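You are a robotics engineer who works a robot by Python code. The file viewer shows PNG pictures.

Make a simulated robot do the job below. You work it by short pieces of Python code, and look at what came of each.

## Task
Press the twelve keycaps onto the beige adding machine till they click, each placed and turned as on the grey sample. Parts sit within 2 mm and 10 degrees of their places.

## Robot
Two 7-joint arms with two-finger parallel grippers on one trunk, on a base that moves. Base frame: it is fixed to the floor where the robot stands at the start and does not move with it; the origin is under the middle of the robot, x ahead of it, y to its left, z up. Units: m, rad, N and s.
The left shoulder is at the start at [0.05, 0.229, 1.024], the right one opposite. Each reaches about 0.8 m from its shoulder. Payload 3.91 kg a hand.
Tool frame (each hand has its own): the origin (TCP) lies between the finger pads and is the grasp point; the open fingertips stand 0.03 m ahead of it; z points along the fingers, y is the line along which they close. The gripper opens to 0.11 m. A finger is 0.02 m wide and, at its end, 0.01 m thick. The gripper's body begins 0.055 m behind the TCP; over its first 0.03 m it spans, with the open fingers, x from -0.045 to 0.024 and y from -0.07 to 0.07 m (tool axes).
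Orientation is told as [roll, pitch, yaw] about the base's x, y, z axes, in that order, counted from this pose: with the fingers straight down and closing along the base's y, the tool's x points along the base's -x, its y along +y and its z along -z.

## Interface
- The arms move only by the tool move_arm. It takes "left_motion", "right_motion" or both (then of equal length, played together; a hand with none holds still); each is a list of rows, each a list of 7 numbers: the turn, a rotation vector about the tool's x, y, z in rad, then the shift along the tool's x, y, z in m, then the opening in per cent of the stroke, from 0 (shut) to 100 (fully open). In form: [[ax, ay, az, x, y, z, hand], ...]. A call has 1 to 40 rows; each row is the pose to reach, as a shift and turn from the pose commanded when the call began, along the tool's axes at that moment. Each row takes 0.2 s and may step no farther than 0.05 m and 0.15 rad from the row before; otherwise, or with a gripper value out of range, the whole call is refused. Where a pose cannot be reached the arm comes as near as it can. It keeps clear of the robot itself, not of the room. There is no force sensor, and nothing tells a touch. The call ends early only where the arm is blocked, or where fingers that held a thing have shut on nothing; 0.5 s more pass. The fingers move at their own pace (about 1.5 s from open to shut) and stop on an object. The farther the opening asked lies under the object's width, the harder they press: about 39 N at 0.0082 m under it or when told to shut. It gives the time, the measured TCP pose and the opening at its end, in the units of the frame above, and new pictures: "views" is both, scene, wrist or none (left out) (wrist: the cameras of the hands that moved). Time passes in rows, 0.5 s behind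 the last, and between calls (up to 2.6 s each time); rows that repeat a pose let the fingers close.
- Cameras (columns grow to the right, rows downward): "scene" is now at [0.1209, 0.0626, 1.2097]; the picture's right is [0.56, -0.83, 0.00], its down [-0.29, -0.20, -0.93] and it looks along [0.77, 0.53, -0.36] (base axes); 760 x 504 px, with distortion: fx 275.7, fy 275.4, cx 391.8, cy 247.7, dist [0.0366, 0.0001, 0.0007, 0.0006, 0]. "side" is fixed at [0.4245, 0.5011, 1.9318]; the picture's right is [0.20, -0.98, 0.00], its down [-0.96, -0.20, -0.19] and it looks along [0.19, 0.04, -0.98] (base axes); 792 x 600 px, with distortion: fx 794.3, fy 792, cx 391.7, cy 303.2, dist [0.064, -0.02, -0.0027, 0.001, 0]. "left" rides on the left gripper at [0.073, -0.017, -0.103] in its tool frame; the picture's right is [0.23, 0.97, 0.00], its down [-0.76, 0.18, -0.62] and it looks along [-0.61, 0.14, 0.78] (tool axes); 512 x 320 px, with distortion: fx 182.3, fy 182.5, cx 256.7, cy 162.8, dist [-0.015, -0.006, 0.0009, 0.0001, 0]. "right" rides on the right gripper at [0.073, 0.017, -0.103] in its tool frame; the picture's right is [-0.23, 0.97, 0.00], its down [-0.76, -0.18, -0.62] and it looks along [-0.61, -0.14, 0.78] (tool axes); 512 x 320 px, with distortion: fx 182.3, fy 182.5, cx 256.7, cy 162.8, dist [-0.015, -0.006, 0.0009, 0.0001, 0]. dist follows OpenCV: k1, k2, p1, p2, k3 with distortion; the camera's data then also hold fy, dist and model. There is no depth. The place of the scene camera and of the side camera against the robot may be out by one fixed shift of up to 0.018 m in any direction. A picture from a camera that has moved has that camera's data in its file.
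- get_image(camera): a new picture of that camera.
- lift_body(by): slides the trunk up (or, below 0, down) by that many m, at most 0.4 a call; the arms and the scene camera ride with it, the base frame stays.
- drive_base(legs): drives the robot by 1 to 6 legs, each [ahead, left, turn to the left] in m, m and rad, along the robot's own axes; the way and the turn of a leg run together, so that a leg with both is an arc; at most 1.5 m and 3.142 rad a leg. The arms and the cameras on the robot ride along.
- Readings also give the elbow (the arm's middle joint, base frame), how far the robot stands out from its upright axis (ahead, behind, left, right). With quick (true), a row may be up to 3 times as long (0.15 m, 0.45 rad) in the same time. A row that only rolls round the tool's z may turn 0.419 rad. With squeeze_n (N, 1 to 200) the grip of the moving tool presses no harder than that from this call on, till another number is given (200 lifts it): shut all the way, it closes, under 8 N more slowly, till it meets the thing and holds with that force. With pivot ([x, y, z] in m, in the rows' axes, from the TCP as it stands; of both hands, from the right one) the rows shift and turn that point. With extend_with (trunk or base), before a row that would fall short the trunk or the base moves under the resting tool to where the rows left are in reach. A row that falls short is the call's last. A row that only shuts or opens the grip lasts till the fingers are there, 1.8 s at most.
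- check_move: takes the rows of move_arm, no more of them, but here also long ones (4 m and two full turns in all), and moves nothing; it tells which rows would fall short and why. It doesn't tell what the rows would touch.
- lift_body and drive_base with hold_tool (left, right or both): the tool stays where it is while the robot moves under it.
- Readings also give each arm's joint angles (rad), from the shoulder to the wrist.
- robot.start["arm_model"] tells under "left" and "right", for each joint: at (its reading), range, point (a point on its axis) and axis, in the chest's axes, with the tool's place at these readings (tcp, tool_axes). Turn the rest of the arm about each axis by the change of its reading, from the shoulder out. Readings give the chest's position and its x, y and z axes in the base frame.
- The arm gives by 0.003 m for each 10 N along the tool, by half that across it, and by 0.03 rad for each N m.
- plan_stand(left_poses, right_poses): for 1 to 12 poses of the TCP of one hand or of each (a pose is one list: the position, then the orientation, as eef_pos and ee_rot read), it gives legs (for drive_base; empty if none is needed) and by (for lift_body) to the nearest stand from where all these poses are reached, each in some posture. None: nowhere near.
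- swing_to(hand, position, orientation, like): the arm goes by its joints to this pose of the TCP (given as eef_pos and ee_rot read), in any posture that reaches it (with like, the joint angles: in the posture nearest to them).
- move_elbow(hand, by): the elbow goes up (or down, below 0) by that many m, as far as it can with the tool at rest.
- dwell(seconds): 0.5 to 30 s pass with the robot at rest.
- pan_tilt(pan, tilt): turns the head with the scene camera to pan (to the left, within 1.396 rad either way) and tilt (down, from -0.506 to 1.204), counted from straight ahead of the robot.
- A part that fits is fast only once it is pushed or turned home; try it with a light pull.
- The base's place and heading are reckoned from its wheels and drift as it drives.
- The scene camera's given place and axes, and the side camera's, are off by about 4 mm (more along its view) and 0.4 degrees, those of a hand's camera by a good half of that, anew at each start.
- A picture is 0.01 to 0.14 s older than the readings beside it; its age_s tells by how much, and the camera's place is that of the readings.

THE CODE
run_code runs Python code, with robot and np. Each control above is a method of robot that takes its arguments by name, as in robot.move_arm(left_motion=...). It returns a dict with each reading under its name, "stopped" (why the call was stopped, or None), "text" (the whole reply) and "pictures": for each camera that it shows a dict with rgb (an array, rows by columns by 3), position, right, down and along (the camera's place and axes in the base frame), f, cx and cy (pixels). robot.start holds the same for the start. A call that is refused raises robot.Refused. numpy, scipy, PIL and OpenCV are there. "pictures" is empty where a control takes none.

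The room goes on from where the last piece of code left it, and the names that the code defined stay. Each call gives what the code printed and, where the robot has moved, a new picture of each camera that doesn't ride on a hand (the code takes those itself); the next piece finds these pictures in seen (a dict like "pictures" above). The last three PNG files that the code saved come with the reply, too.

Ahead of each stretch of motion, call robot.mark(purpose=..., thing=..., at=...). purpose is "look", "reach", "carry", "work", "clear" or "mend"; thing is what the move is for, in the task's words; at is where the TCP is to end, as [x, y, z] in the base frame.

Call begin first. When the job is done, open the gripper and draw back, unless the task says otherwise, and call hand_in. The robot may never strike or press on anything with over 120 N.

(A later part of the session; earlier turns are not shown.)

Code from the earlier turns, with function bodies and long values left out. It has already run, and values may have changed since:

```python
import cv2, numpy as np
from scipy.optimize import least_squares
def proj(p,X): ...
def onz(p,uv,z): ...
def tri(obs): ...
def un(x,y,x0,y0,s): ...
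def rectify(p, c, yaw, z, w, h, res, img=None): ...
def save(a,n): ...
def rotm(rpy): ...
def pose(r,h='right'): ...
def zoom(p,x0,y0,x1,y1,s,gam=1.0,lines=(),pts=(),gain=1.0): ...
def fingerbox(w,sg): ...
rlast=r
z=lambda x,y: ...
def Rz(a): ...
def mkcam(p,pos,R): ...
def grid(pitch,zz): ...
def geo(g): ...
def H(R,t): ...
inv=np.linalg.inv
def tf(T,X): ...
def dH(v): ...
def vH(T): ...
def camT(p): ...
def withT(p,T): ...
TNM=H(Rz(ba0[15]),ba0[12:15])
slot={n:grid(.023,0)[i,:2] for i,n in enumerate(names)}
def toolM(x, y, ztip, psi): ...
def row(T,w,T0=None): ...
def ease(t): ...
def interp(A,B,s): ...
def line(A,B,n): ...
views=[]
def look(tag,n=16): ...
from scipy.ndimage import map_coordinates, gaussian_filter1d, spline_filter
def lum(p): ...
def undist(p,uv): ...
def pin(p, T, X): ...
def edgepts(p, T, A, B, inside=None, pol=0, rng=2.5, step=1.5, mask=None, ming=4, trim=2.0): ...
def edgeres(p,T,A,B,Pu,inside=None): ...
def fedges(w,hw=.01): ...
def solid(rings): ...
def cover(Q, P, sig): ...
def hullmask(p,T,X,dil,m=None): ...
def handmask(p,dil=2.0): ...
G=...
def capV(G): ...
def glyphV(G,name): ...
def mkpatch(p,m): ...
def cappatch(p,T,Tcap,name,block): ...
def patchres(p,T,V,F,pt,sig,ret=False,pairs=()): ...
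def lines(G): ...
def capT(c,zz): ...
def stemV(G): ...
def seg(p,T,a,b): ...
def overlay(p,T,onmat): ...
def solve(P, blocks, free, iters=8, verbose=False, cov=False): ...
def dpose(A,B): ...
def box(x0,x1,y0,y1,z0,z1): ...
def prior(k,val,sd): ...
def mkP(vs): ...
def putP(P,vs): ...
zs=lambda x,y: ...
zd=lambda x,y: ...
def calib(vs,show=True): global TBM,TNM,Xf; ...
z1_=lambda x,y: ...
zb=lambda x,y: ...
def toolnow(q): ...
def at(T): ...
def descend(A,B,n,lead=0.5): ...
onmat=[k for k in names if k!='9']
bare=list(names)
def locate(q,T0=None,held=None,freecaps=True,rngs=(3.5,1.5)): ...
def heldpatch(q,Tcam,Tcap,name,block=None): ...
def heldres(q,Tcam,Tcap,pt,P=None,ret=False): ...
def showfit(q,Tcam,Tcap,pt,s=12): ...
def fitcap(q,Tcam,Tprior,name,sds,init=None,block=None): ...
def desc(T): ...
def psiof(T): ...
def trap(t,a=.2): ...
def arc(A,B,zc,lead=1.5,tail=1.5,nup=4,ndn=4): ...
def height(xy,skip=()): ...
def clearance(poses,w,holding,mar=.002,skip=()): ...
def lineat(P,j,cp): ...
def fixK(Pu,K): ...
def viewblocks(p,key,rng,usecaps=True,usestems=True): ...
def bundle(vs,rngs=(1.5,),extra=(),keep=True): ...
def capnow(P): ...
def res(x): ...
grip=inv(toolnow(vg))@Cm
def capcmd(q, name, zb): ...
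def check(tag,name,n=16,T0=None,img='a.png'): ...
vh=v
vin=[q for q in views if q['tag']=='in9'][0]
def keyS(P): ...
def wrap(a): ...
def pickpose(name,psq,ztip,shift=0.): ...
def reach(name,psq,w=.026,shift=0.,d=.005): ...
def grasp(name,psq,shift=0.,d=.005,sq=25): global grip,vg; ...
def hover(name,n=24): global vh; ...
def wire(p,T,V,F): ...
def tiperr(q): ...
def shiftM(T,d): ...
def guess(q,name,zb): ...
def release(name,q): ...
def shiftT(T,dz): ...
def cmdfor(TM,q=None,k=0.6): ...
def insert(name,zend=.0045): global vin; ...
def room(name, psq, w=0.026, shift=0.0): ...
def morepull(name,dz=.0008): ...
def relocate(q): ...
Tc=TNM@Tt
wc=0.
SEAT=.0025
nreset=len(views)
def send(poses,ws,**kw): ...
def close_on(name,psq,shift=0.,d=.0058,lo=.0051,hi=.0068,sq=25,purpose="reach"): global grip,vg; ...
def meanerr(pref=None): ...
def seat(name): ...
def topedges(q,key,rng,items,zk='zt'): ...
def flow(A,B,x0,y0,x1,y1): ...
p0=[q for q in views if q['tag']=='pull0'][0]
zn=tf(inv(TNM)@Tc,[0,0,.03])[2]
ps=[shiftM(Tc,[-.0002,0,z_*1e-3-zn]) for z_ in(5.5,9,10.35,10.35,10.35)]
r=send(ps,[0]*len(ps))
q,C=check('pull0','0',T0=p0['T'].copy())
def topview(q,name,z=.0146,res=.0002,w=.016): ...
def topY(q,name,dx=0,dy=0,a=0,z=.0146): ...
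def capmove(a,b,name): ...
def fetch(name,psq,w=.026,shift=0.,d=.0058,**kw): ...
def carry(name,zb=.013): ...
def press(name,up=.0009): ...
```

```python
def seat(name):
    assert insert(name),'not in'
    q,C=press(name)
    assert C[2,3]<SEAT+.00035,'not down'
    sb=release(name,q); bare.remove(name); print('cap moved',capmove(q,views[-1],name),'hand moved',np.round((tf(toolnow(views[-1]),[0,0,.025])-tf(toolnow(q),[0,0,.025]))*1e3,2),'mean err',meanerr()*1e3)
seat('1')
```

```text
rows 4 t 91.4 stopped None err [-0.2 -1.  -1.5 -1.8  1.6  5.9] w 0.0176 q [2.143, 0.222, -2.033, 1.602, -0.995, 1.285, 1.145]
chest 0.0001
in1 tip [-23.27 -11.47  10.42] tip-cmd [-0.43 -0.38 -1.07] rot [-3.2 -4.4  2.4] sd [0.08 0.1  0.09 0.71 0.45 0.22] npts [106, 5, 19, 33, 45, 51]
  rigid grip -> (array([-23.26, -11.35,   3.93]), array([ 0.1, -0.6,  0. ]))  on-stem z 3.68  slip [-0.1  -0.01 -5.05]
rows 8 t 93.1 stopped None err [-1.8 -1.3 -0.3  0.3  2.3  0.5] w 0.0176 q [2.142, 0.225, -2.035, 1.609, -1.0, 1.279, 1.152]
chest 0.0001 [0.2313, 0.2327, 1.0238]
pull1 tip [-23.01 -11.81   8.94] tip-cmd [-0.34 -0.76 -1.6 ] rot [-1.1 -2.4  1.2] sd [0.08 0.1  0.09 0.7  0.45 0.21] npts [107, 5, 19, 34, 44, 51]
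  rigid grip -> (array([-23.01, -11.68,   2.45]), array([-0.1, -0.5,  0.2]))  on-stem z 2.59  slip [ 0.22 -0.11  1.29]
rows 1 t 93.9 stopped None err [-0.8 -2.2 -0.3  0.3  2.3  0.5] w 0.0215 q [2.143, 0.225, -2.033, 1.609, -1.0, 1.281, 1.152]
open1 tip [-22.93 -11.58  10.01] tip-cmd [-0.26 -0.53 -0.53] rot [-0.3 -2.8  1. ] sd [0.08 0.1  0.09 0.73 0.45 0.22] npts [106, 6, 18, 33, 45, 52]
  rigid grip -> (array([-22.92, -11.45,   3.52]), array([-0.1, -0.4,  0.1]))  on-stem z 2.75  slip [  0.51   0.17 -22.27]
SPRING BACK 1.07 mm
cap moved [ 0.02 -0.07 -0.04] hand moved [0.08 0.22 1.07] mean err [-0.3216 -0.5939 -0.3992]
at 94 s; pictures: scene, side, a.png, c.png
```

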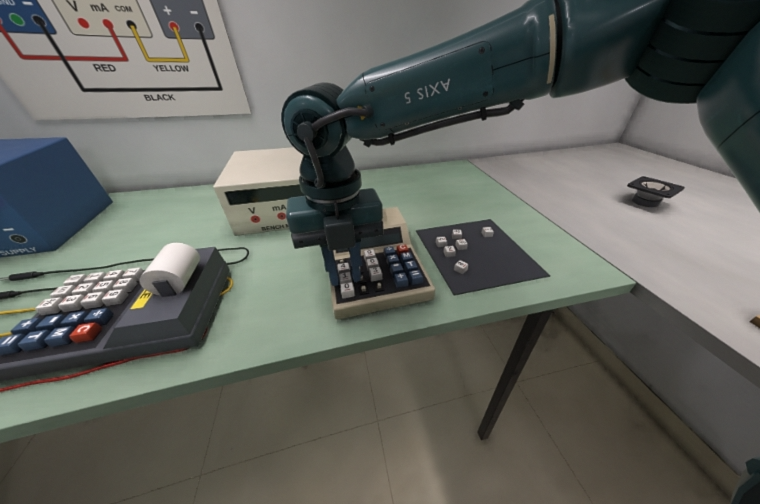

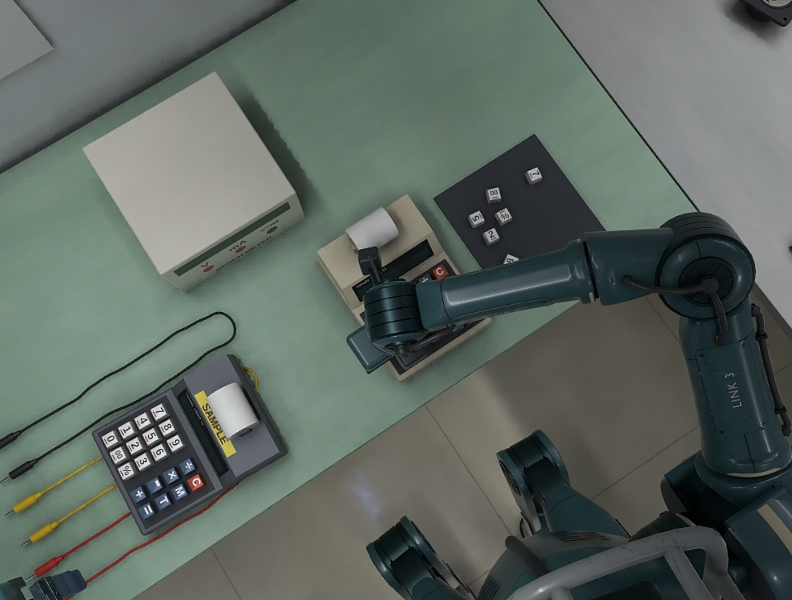

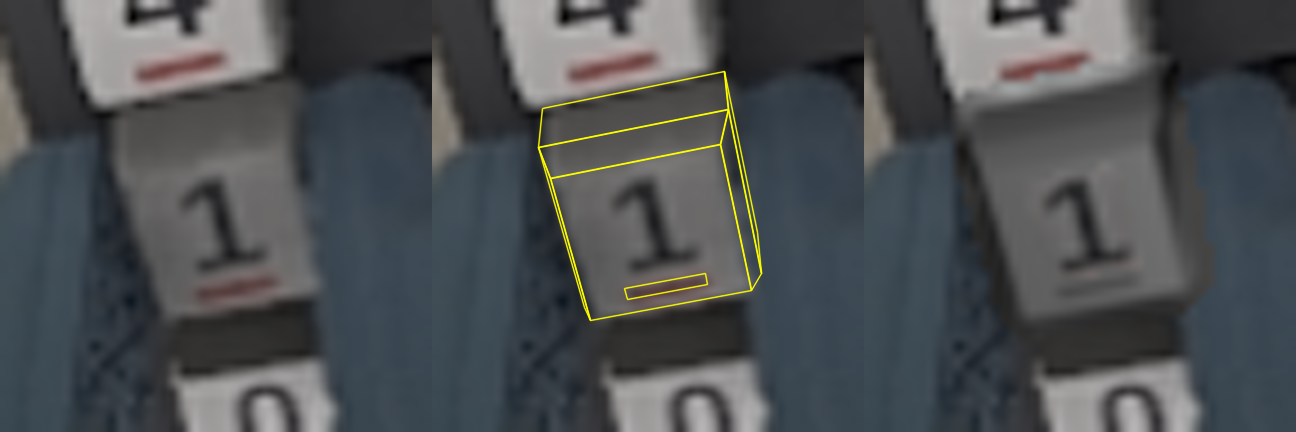

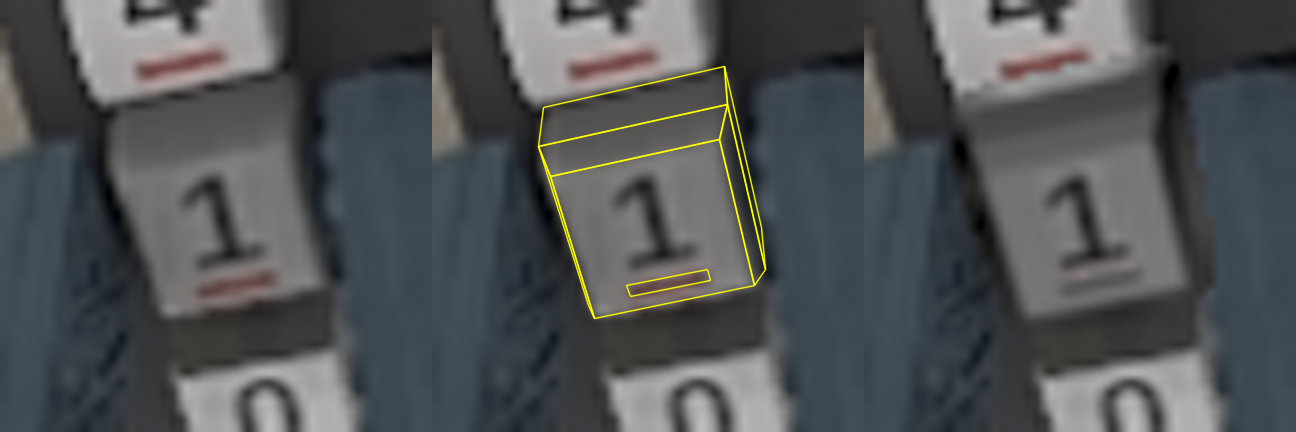

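```python
fetch('7',0); carry('7'); hover('7')
for s_ in(0,-.003,-.004,-.005): print(s_,room('%',-180,.025,s_))
```

```text
room [(43.5, '00'), (46.3, '%')]
clear (0.002, np.float64(0.1)) psi -100.01761113586132
rows 16 t 97.6 stopped None err [-0.4 -1.8  1.1  3.   4.3 -1.9] w 0.0263 q [1.943, 0.812, -1.995, 1.36, -1.288, 1.482, -0.913]
low7 tip [275.61  83.47 -17.97] tip-cmd [ 0.41 -0.85  0.85] rot [ 0.1  4.7 -3.4] sd [0.06 0.04 0.04 0.27 0.36 0.17] npts [108, 29, 71, 24]
depth 4.55 to go [-0.73  0.26 -1.25]
rows 2 t 98.7 stopped None err [-1.  -0.2  0.8  3.   4.3 -1.9] w 0.0173 q [1.937, 0.806, -1.995, 1.356, -1.288, 1.478, -0.913]
grip7 tip [274.07  84.66 -19.39] tip-cmd [-0.39  0.08  0.68] rot [ 0.4  4.7 -3.4] sd [0.06 0.04 0.04 0.28 0.36 0.18] npts [106, 23, 72, 27]
cap shift [0.1  0.55] grip (array([-0.99, -0.22, 36.21]), array([-89.7,  -0.2, 179.9])) 0.65 depth 5.97
clear (0.0105, np.float64(19.0))
rows 19 t 102.8 stopped None err [-0.9 -2.3 -0.8  1.   1.6 -0.3] w 0.0173 q [1.897, 0.241, -1.745, 1.4, -1.243, 1.536, -2.011]
hov7 tip [-22.59  32.78  18.99] tip-cmd [ 0.34 -1.36 -0.55] rot [ 0.3  1.2 -2.6] sd [0.05 0.07 0.08 0.46 0.33 0.14] npts [90, 55, 31, 46, 19, 59]
cap (array([-22.37,  33.77,  12.78]), array([-0.1,  0.2, -0.1])) slot [-23.   34.5] slip [0.16 0.35 7.94] chest 0.0
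0 [(-1.5, '2'), (4.1, '5')]
-0.003 [(1.4, '2'), (3.9, '5')]
-0.004 [(2.4, '2'), (3.9, '5')]
-0.005 [(3.4, '2'), (3.8, '5')]
at 103 s; pictures: scene, side, a.png, b.png
```

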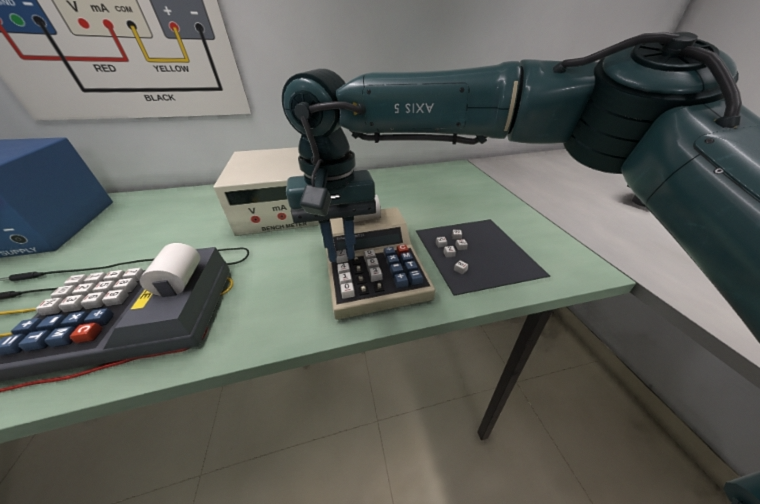

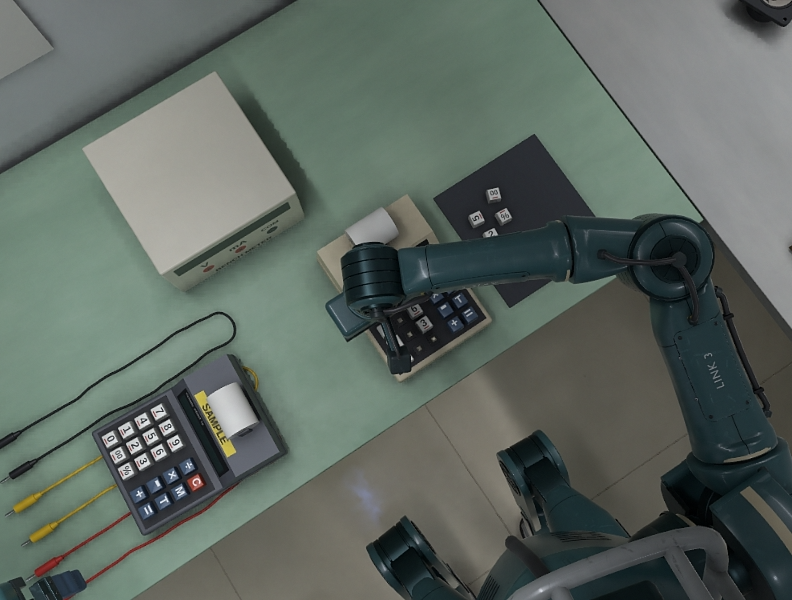

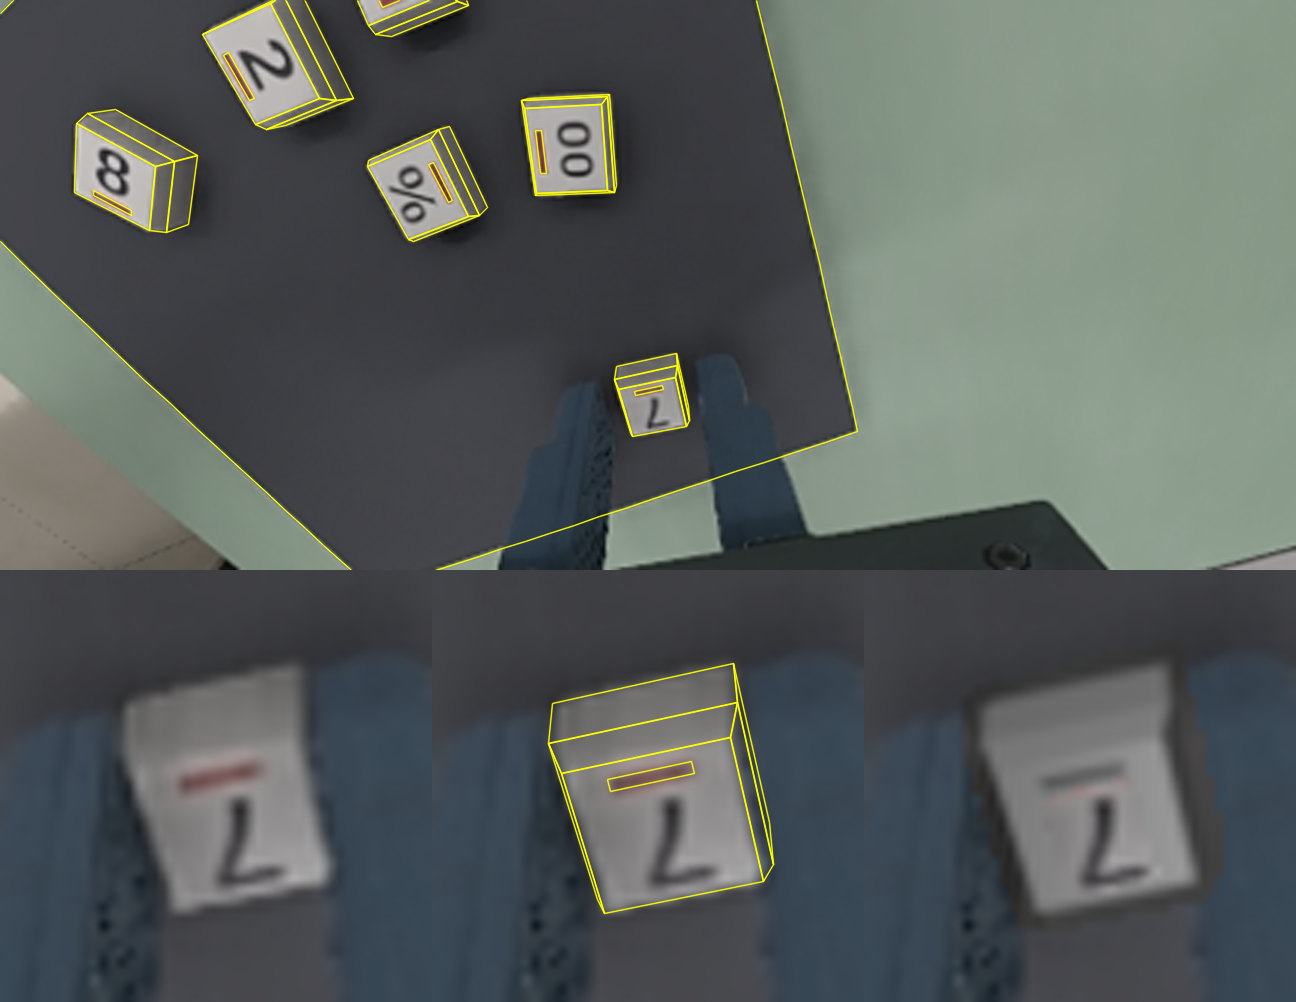

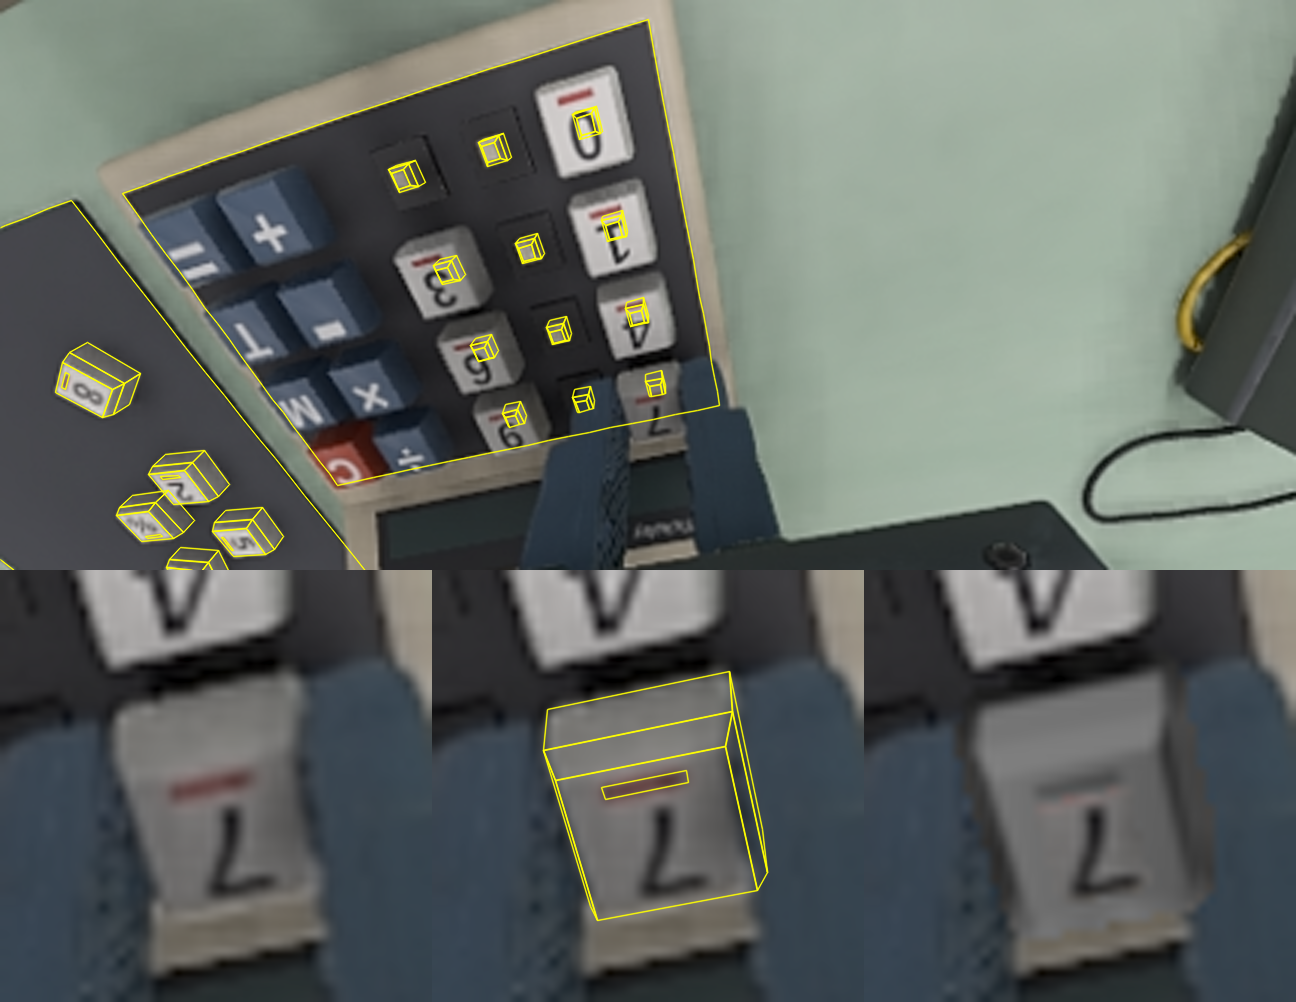

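```python
grip[1,3]+=.0002
seat('7')
```

```text
rows 4 t 103.9 stopped None err [-0.3 -1.5 -1.4  1.   1.6 -2.9] w 0.0173 q [1.883, 0.239, -1.752, 1.401, -1.255, 1.522, -2.009]
chest 0.0
in7 tip [-22.94  33.89   9.96] tip-cmd [ 0.   -0.48 -1.15] rot [-1.6 -0.7 -5.4] sd [0.05 0.07 0.08 0.44 0.36 0.14] npts [95, 56, 26, 42, 20, 61]
  rigid grip -> (array([-22.91,  34.87,   3.75]), array([-0.2,  0.1, -0.2]))  on-stem z 4.25  slip [-0.06  0.11  3.67]
rows 8 t 105.6 stopped None err [-0.9 -1.1 -1.   3.1  1.   4.2] w 0.0173 q [1.881, 0.241, -1.751, 1.408, -1.258, 1.522, -2.014]
chest -0.0006 [0.23, 0.2325, 1.0241]
pull7 tip [-22.91  33.53   8.93] tip-cmd [-0.04 -0.63 -1.4 ] rot [ 0.6 -0.6  1.5] sd [0.05 0.06 0.08 0.43 0.34 0.14] npts [96, 56, 25, 40, 22, 61]
  rigid grip -> (array([-22.89,  34.53,   2.71]), array([ 0.4,  0.2, -0.2]))  on-stem z 1.63  slip [0.61 0.1  5.53]
rows 1 t 107.0 stopped None err [-0.2  0.   0.5  3.1  1.   4.2] w 0.0214 q [1.881, 0.241, -1.749, 1.407, -1.258, 1.524, -2.016]
open7 tip [-23.    33.18  10.  ] tip-cmd [-0.14 -0.98 -0.33] rot [-1.1 -2.5  2. ] sd [0.05 0.07 0.08 0.45 0.36 0.14] npts [95, 55, 26, 41, 22, 62]
  rigid grip -> (array([-22.97,  34.16,   3.78]), array([ 0.4,  0.1, -0.3]))  on-stem z 1.20  slip [1.05 0.17 2.31]
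SPRING BACK 1.07 mm
cap moved [-0.1  -0.27  0.73] hand moved [-0.11 -0.34  1.07] mean err [-0.1888 -0.695  -0.4178]
at 107 s; pictures: scene, side, a.png, c.png
```

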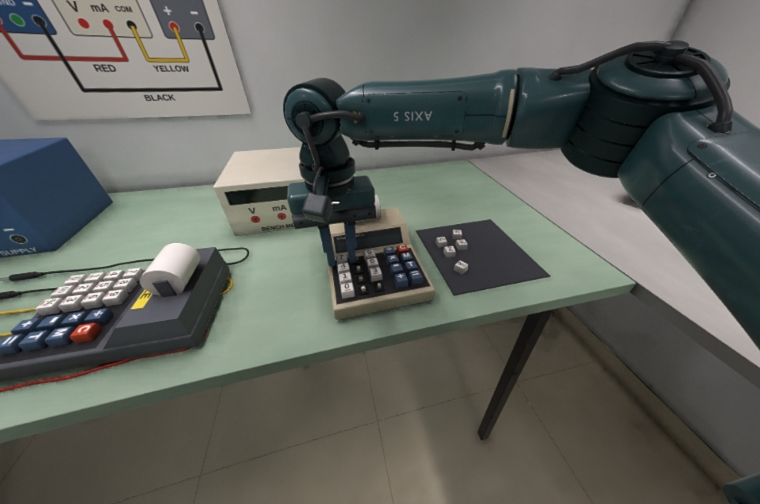

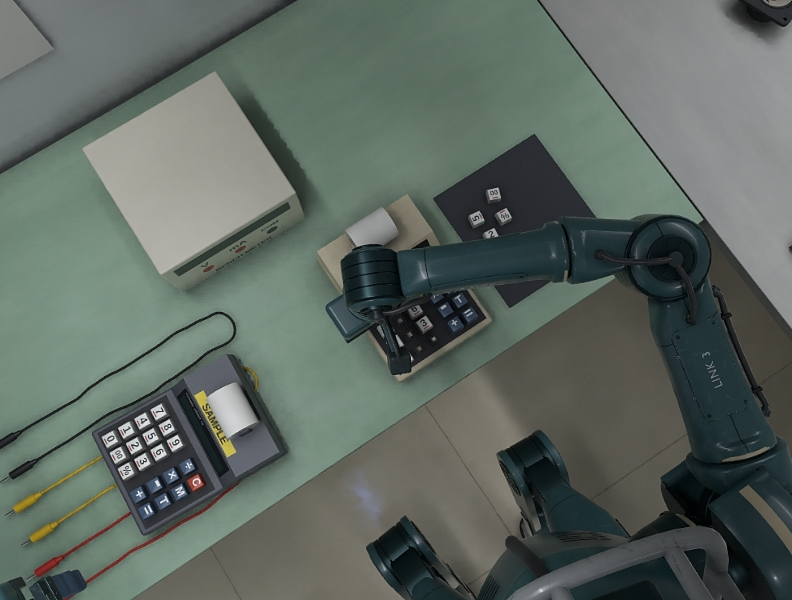

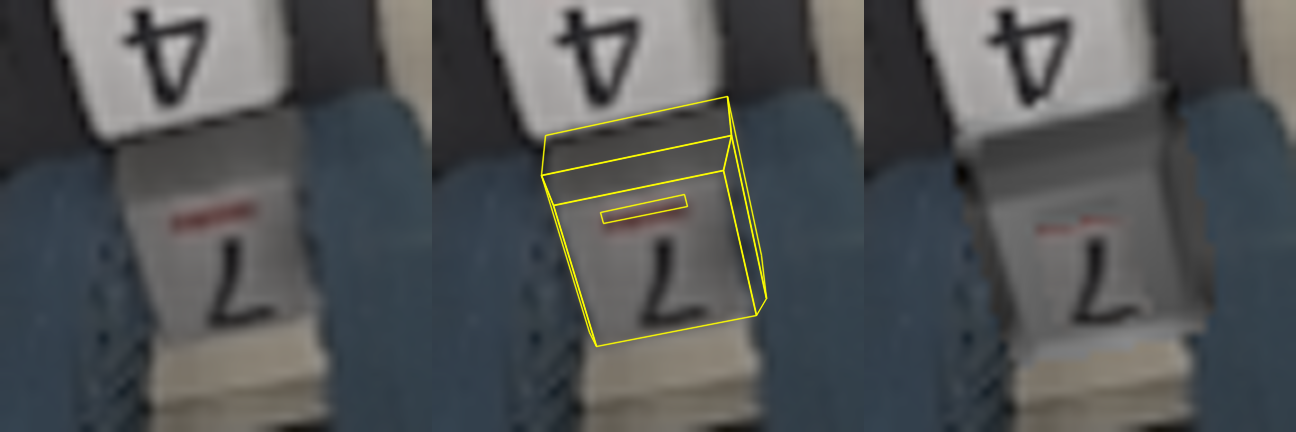

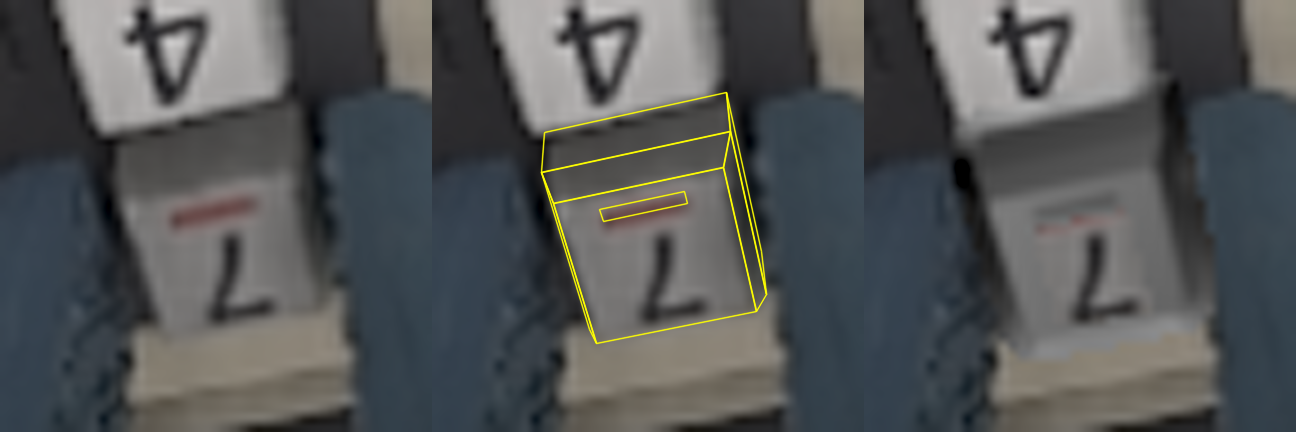

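```python
a=[q for q in views if q['tag']=='pull7'][-1]; b=views[-1]; i7=[q for q in views if q['tag']=='in7'][-1]; h7=[q for q in views if q['tag']=='hov7'][-1]
b2=look('x7',32); locate(b2,T0=b['T'].copy(),held=grip,freecaps=False); views.pop()
for n_ in('7','4','1','0','3','6'): print(n_,capmove(a,b,n_),capmove(b,b2,n_),capmove(a,i7,n_),capmove(i7,b,n_))
print('glyph in picture: hov->in',flow(h7,i7,250,124,264,143),'in->pull',flow(i7,a,250,124,264,143),'pull->open',flow(a,b,250,124,264,143))
print(a['std'],b['std'],a['age_s'],b['age_s'],b['rd']['chest position'],b['rd']['chest axes'])
```

```text
x7 tip [-23.    33.18  10.  ] tip-cmd [-0.14 -0.98 -0.34] rot [-1.1 -2.5  2. ] sd [0.05 0.07 0.08 0.45 0.36 0.14] npts [95, 55, 26, 41, 22, 62]
7 [-0.1  -0.27  0.73] [ 0.    0.   -0.01] [0.12 0.84 0.1 ] [-0.18 -1.04  0.75]
4 [-0.08 -0.17  0.02] [ 0.   -0.    0.01] [-0.03 -0.09 -0.15] [-0.05 -0.07  0.23]
1 [-0.07 -0.09  0.02] [0. 0. 0.] [-0.02 -0.07 -0.19] [-0.06 -0.01  0.22]
0 [-0.07 -0.03 -0.02] [ 0.    0.   -0.01] [-0.02 -0.03 -0.1 ] [-0.05  0.   -0.01]
3 [-0.16 -0.05  0.07] [-0. -0. -0.] [-0.05 -0.03 -0.02] [-0.12 -0.02  0.03]
6 [-0.17 -0.11  0.22] [ 0.   -0.    0.01] [-0.09 -0.08 -0.47] [-0.08 -0.04  0.6 ]
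glyph in picture: hov->in [-0.25  3.61] in->pull [0.05 0.4 ] pull->open [-0.05 -0.18]
4.3324757 4.306305 0.014 0.032 [0.2297, 0.2322, 1.0242] [[0.7006, 0.7136, 0.0], [-0.7136, 0.7006, 0.0], [0.0, 0.0, 1.0]]
at 107 s; pictures: none, as the robot has not moved
```

```python
fetch('%',-180,w=.025,shift=-.0045); carry('%'); hover('%')
```

```text
room [(2.9, '2'), (3.9, '5')]
clear (0.0018, np.float64(0.1)) psi -5.034738144235457
rows 13 t 109.9 stopped None err [ 0.2 -1.1 -0.3  2.1 -2.6  1.4] w 0.0253 q [1.855, 0.771, -1.822, 1.513, -1.367, 1.534, -2.342]
low% tip [207.73  63.   -18.48] tip-cmd [ 1.8  -0.12  0.32] rot [-0.3  1.5 -0.5] sd [0.06 0.07 0.03 0.48 0.33 0.18] npts [18, 39, 18, 106, 82]
depth 5.06 to go [-1.99 -0.57 -0.74]
rows 2 t 110.8 stopped None err [-0.5 -1.  -0.9  0.8 -1.1  0.4] w 0.0172 q [1.854, 0.768, -1.82, 1.517, -1.368, 1.532, -2.337]
grip% tip [205.23  62.45 -19.64] tip-cmd [ 1.29 -0.1  -0.11] rot [-0.7  1.2  0.1] sd [0.06 0.07 0.03 0.49 0.35 0.18] npts [19, 41, 21, 105, 82]
cap shift [-0.55  0.05] grip (array([ 4.47,  0.03, 35.95]), array([ 89.6,  -0.1, 179.9])) 0.58 depth 6.23
clear (0.0103, np.float64(30.0))
rows 30 t 117.2 stopped None err [-0.5  0.6 -0.7  1.7 -0.5  5.8] w 0.0172 q [2.217, 0.382, -2.059, 1.801, -1.014, 1.267, 1.168]
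hov% tip [ 22.91 -37.54  18.56] tip-cmd [-0.19  0.77 -0.77] rot [ 2.  -3.4  3. ] sd [0.09 0.17 0.06 1.03 0.49 0.21] npts [46, 56, 7, 68, 48]
cap (array([ 22.92, -33.06,  12.62]), array([ 0.2, -0. , -0.1])) slot [ 23.  -34.5] slip [ 0.18 -0.1   2.64] chest 0.0
at 117 s; pictures: scene, side, a.png, b.png
```

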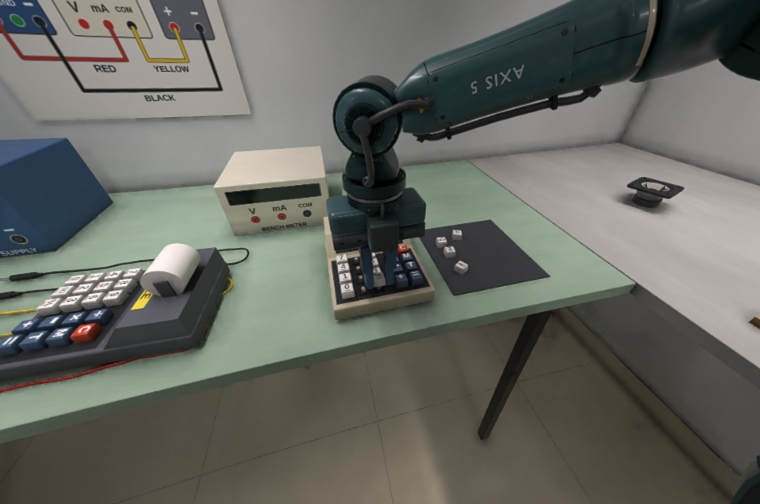

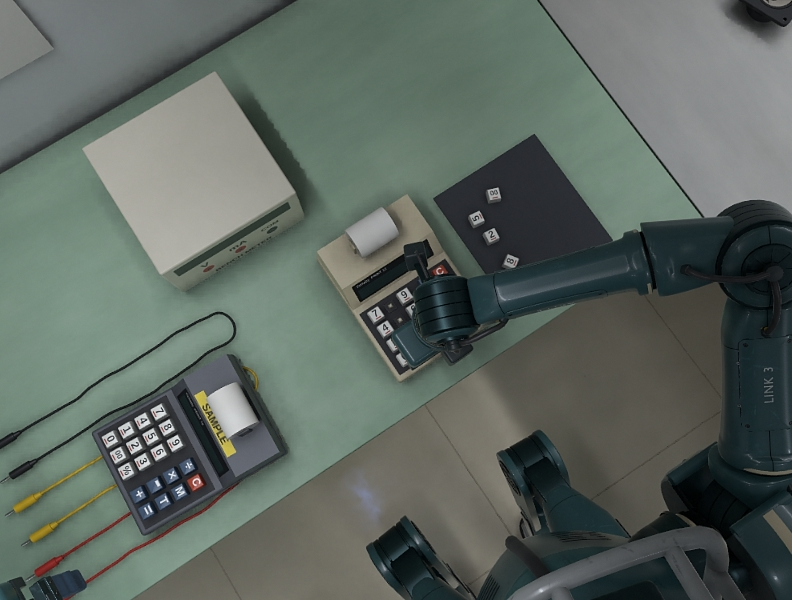

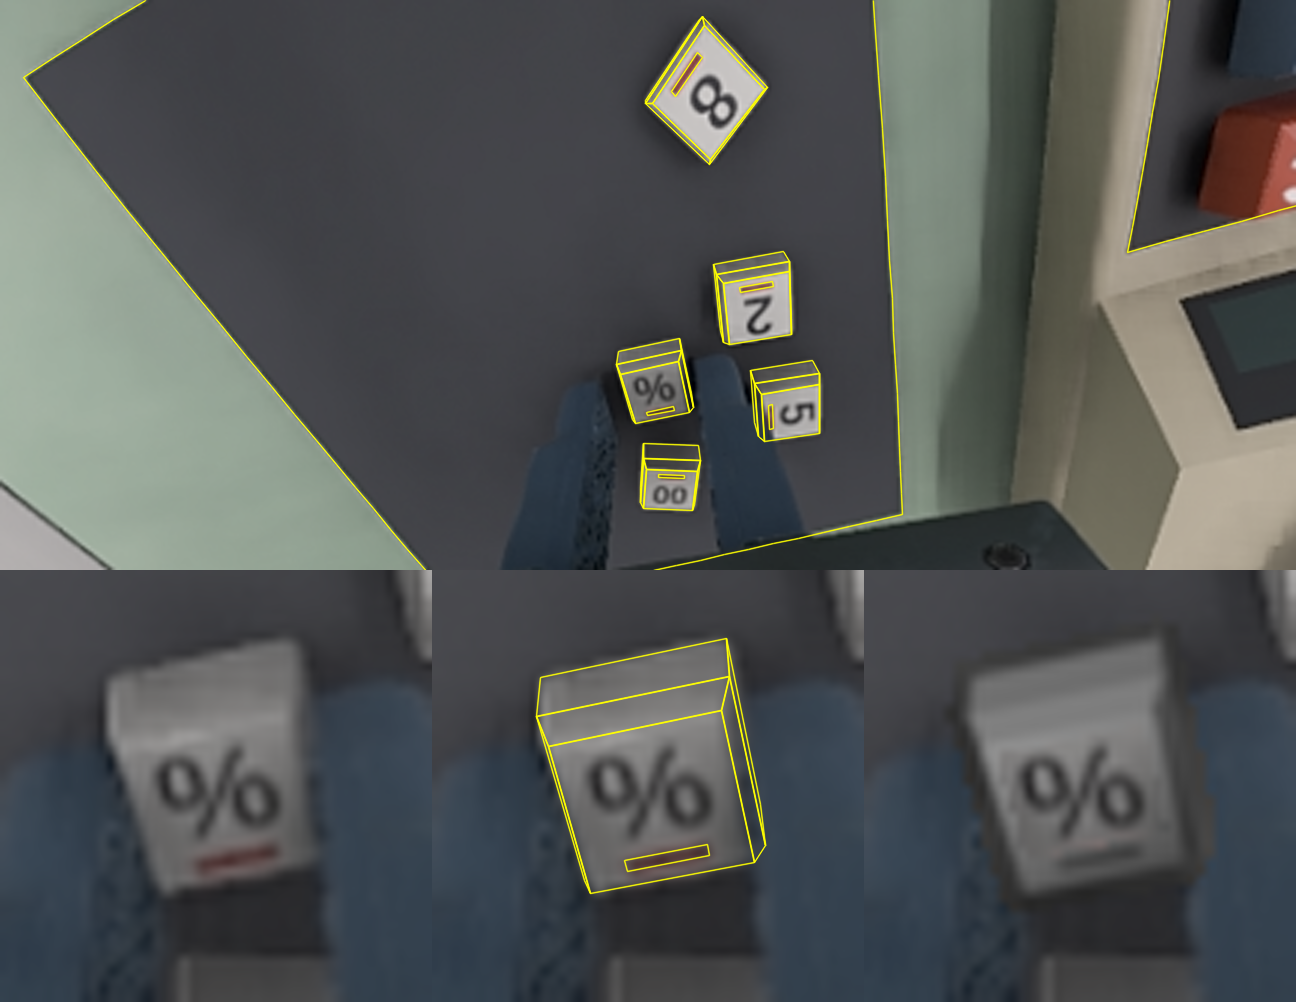

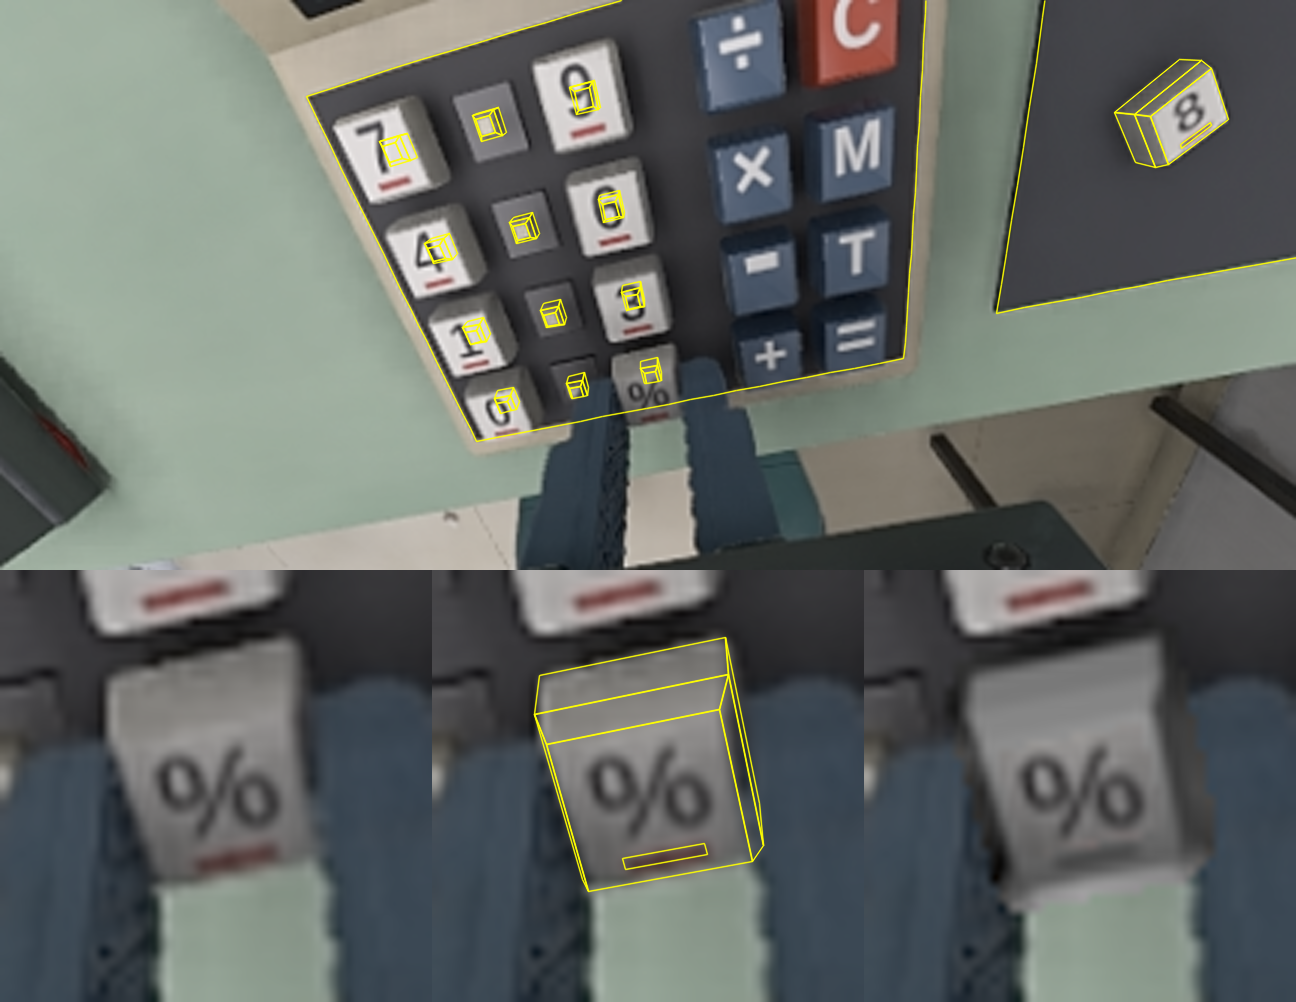

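```python
def meanerr(pref=None):
    tags=('low',) if pref=='mat' else ('hov','in','open')
    E=[tiperr(q) for q in views[nreset:] if q['tag'].startswith(tags) and 'T' in q]
    return np.sum(E,0)/(len(E)+.5)
def fetch(name,psq,w=.026,shift=0.,d=.0058,**kw):
    print('room',room(name,psq,w,shift))
    B=shiftM(TNM@pickpose(name,psq,G['mz']+G['ch']-d,shift),-meanerr('mat'))
    ps=arc(Tc,B,.042,lead=1.5,tail=3,nup=4,ndn=6); cl=clearance(ps,w,False,mar=0.0005,skip=[k for k in bare if k not in onmat]); print('clear',cl,'psi',np.degrees(psiof(B)))
    assert cl[0]>.002 or cl[1]<.6
    robot.mark(purpose="reach",thing="keycap "+name,at=at(B))
    send(ps,[wc]*2+[w]*(len(ps)-2)); close_on(name,psq,shift,d,**kw)
def insert(name,zend=.0045):
    global vin
    d=0.6*(tiperr(vh)-meanerr()); z0=(toolnow(vh)@grip)[2,3]
    ps=[shiftM(capcmd(vh,name,zb),d) for zb in(max(z0-.001,.011),.009,.0065,zend)]
    robot.mark(purpose="carry",thing="keycap "+name,at=at(ps[-1]))
    r=send(ps,[0]*len(ps)); print('chest',r['chest axes'][0][2])
    vin,C=check('in'+name,name,T0=guess(vh,name,zend),img=None)
    return C[2,3]<.007 and np.abs(C[:2,3]-slot[name]).max()<.0015
print(meanerr()*1e3,meanerr('mat')*1e3); seat('%')
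```

```text
[-0.2517 -0.5621 -0.5801] [ 0.5258 -0.614   0.3025]
rows 4 t 118.3 stopped None err [-0.8  0.9 -0.4 -1.1 -0.5 -2.2] w 0.0172 q [2.206, 0.377, -2.066, 1.805, -1.025, 1.253, 1.185]
chest 0.0003
in% tip [ 22.45 -38.49  11.34] tip-cmd [-0.76  0.47  0.25] rot [-0.  -5.8 -3.1] sd [0.08 0.15 0.06 0.97 0.46 0.19] npts [44, 57, 6, 66, 49]
  rigid grip -> (array([ 22.51, -34.01,   5.39]), array([-0.4, -0.1, -0.3]))  on-stem z 4.01  slip [ 0.13 -0.22  6.92]
rows 8 t 120.0 stopped None err [-1.2 -0.7 -1.2  3.1  3.8  0.7] w 0.0172 q [2.201, 0.38, -2.068, 1.813, -1.031, 1.248, 1.183]
chest 0.0 [0.2306, 0.2324, 1.0252]
pull% tip [ 23.03 -39.04   8.3 ] tip-cmd [-0.3  -0.4  -1.25] rot [-0.  -4.7 -2.7] sd [0.07 0.14 0.05 0.94 0.43 0.19] npts [43, 57, 8, 65, 50]
  rigid grip -> (array([ 23.06, -34.56,   2.35]), array([ 0. , -0.1, -0.2]))  on-stem z 2.23  slip [ 0.07 -0.2  -3.91]
rows 1 t 120.8 stopped None err [-0.9 -0.8 -0.9  1.7  2.4  1.7] w 0.0214 q [2.203, 0.38, -2.068, 1.813, -1.033, 1.25, 1.182]
open% tip [ 23.78 -38.93   8.74] tip-cmd [ 0.45 -0.28 -0.81] rot [-2.7 -2.9 -2.1] sd [0.07 0.14 0.05 0.9  0.43 0.18] npts [43, 58, 6, 66, 49]
  rigid grip -> (array([ 23.8 , -34.47,   2.78]), array([ 0.1, -0.3, -0.1]))  on-stem z 2.76  slip [-0.11 -0.83 -3.75]
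SPRING BACK 0.44 mm
cap moved [-0.04 -0.16 -0.82] hand moved [0.76 0.13 0.44] mean err [-0.2358 -0.4573 -0.5324]
at 121 s; pictures: scene, side, a.png, c.png
```

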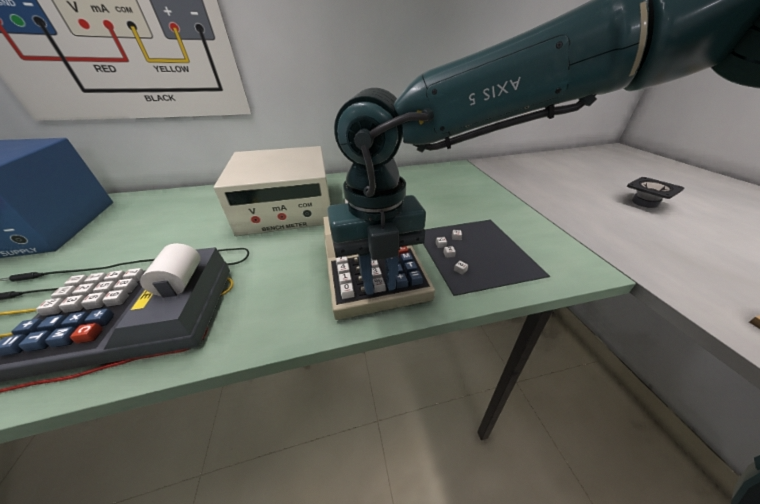

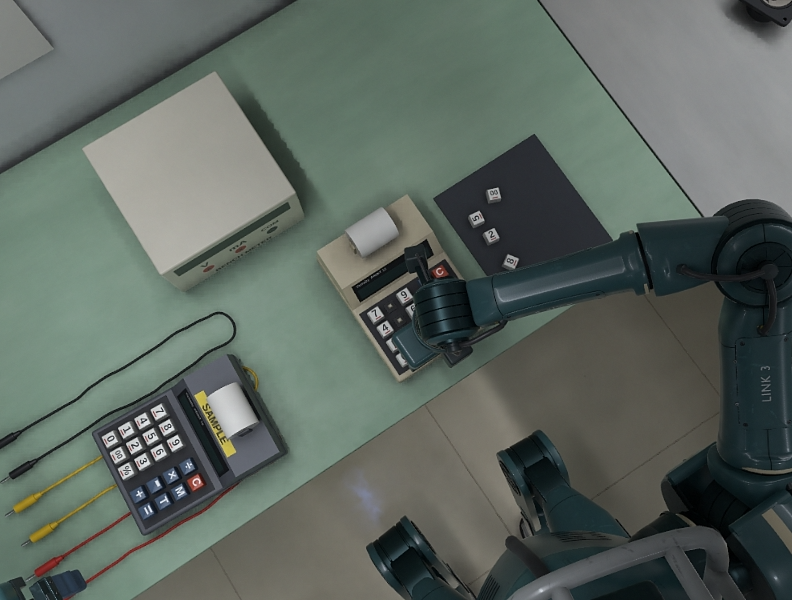

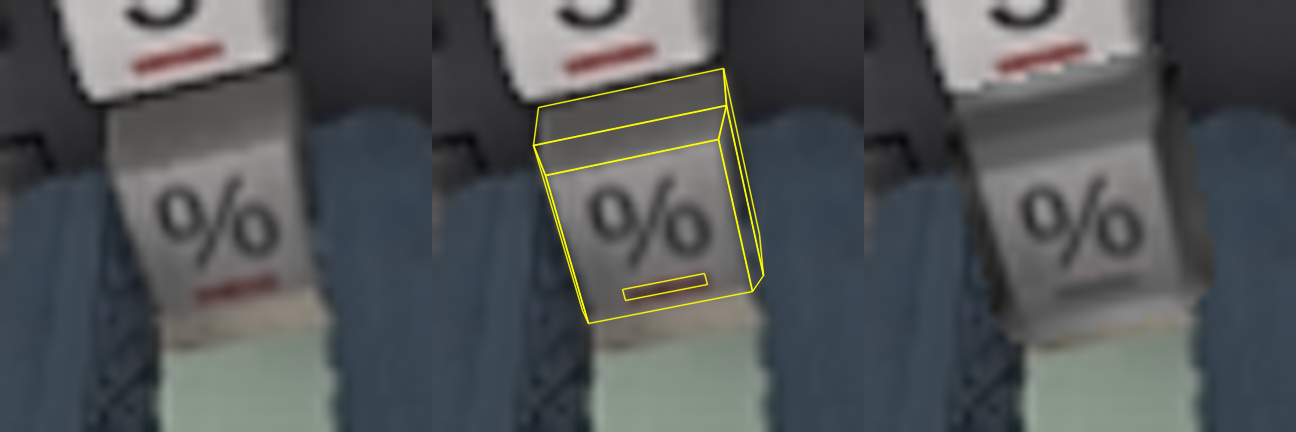

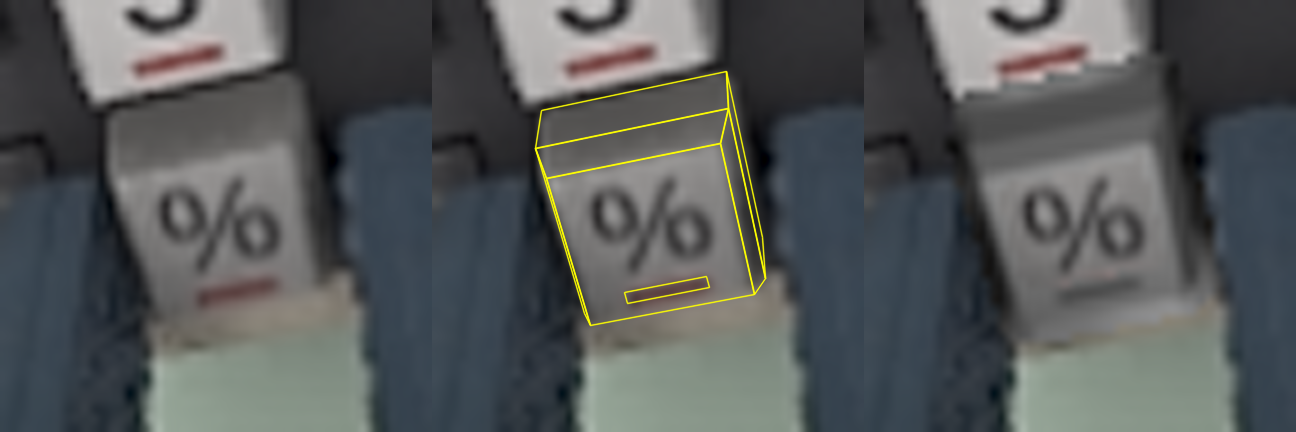

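```python
fetch('00',-90,d=.0057,lo=.0050); carry('00'); hover('00')
```

```text
room [(13.5, '5'), (24.1, '2')]
clear (0.0011, np.float64(0.1)) psi -111.05911039405628
rows 15 t 124.3 stopped None err [ 1.8  0.3 -1.8  2.6  1.4  1.8] w 0.0265 q [1.939, 0.667, -2.014, 1.349, -1.239, 1.44, -0.611]
low00 tip [211.7   93.35 -20.7 ] tip-cmd [ 0.79  1.41 -1.28] rot [-1.1  2.2 -1. ] sd [0.09 0.05 0.05 0.39 0.55 0.22] npts [27, 51, 7, 37, 91, 106]
depth 7.28 to go [-0.26 -2.02  1.58]
rows 2 t 125.4 stopped None err [ 1.2  0.5 -0.9  3.5  1.8  1.8] w 0.0171 q [1.944, 0.67, -2.014, 1.36, -1.241, 1.44, -0.604]
grip00 tip [210.82  91.49 -19.6 ] tip-cmd [ 0.17  1.56 -1.76] rot [-1.4  2.  -0.6] sd [0.09 0.06 0.06 0.43 0.61 0.23] npts [26, 52, 7, 37, 90, 106]
cap shift [-0.09 -0.08] grip (array([-0.58, -0.02, 36.02]), array([ -0.3,  -0. , 179.8])) 0.7 depth 6.18
clear (0.0106, np.float64(13.0))
rows 13 t 128.3 stopped None err [-0.5 -1.4 -0.4 -0.3 -4.   2.8] w 0.0171 q [2.063, 0.363, -1.871, 1.742, -1.134, 1.4, -0.307]
hov00 tip [  0.51 -34.73  18.28] tip-cmd [ 0.84 -0.7  -1.28] rot [ 4.6 -2.7  0.4] sd [0.44 0.42 0.24 2.38 2.96 0.82] npts [21, 26, 63]
cap (array([  1.11, -34.71,  12.26]), array([ 0. ,  0.2, -0.3])) slot [  0.  -34.5] slip [0.03 0.02 1.46] chest 0.0
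at 128 s; pictures: scene, side, a.png, b.png
```

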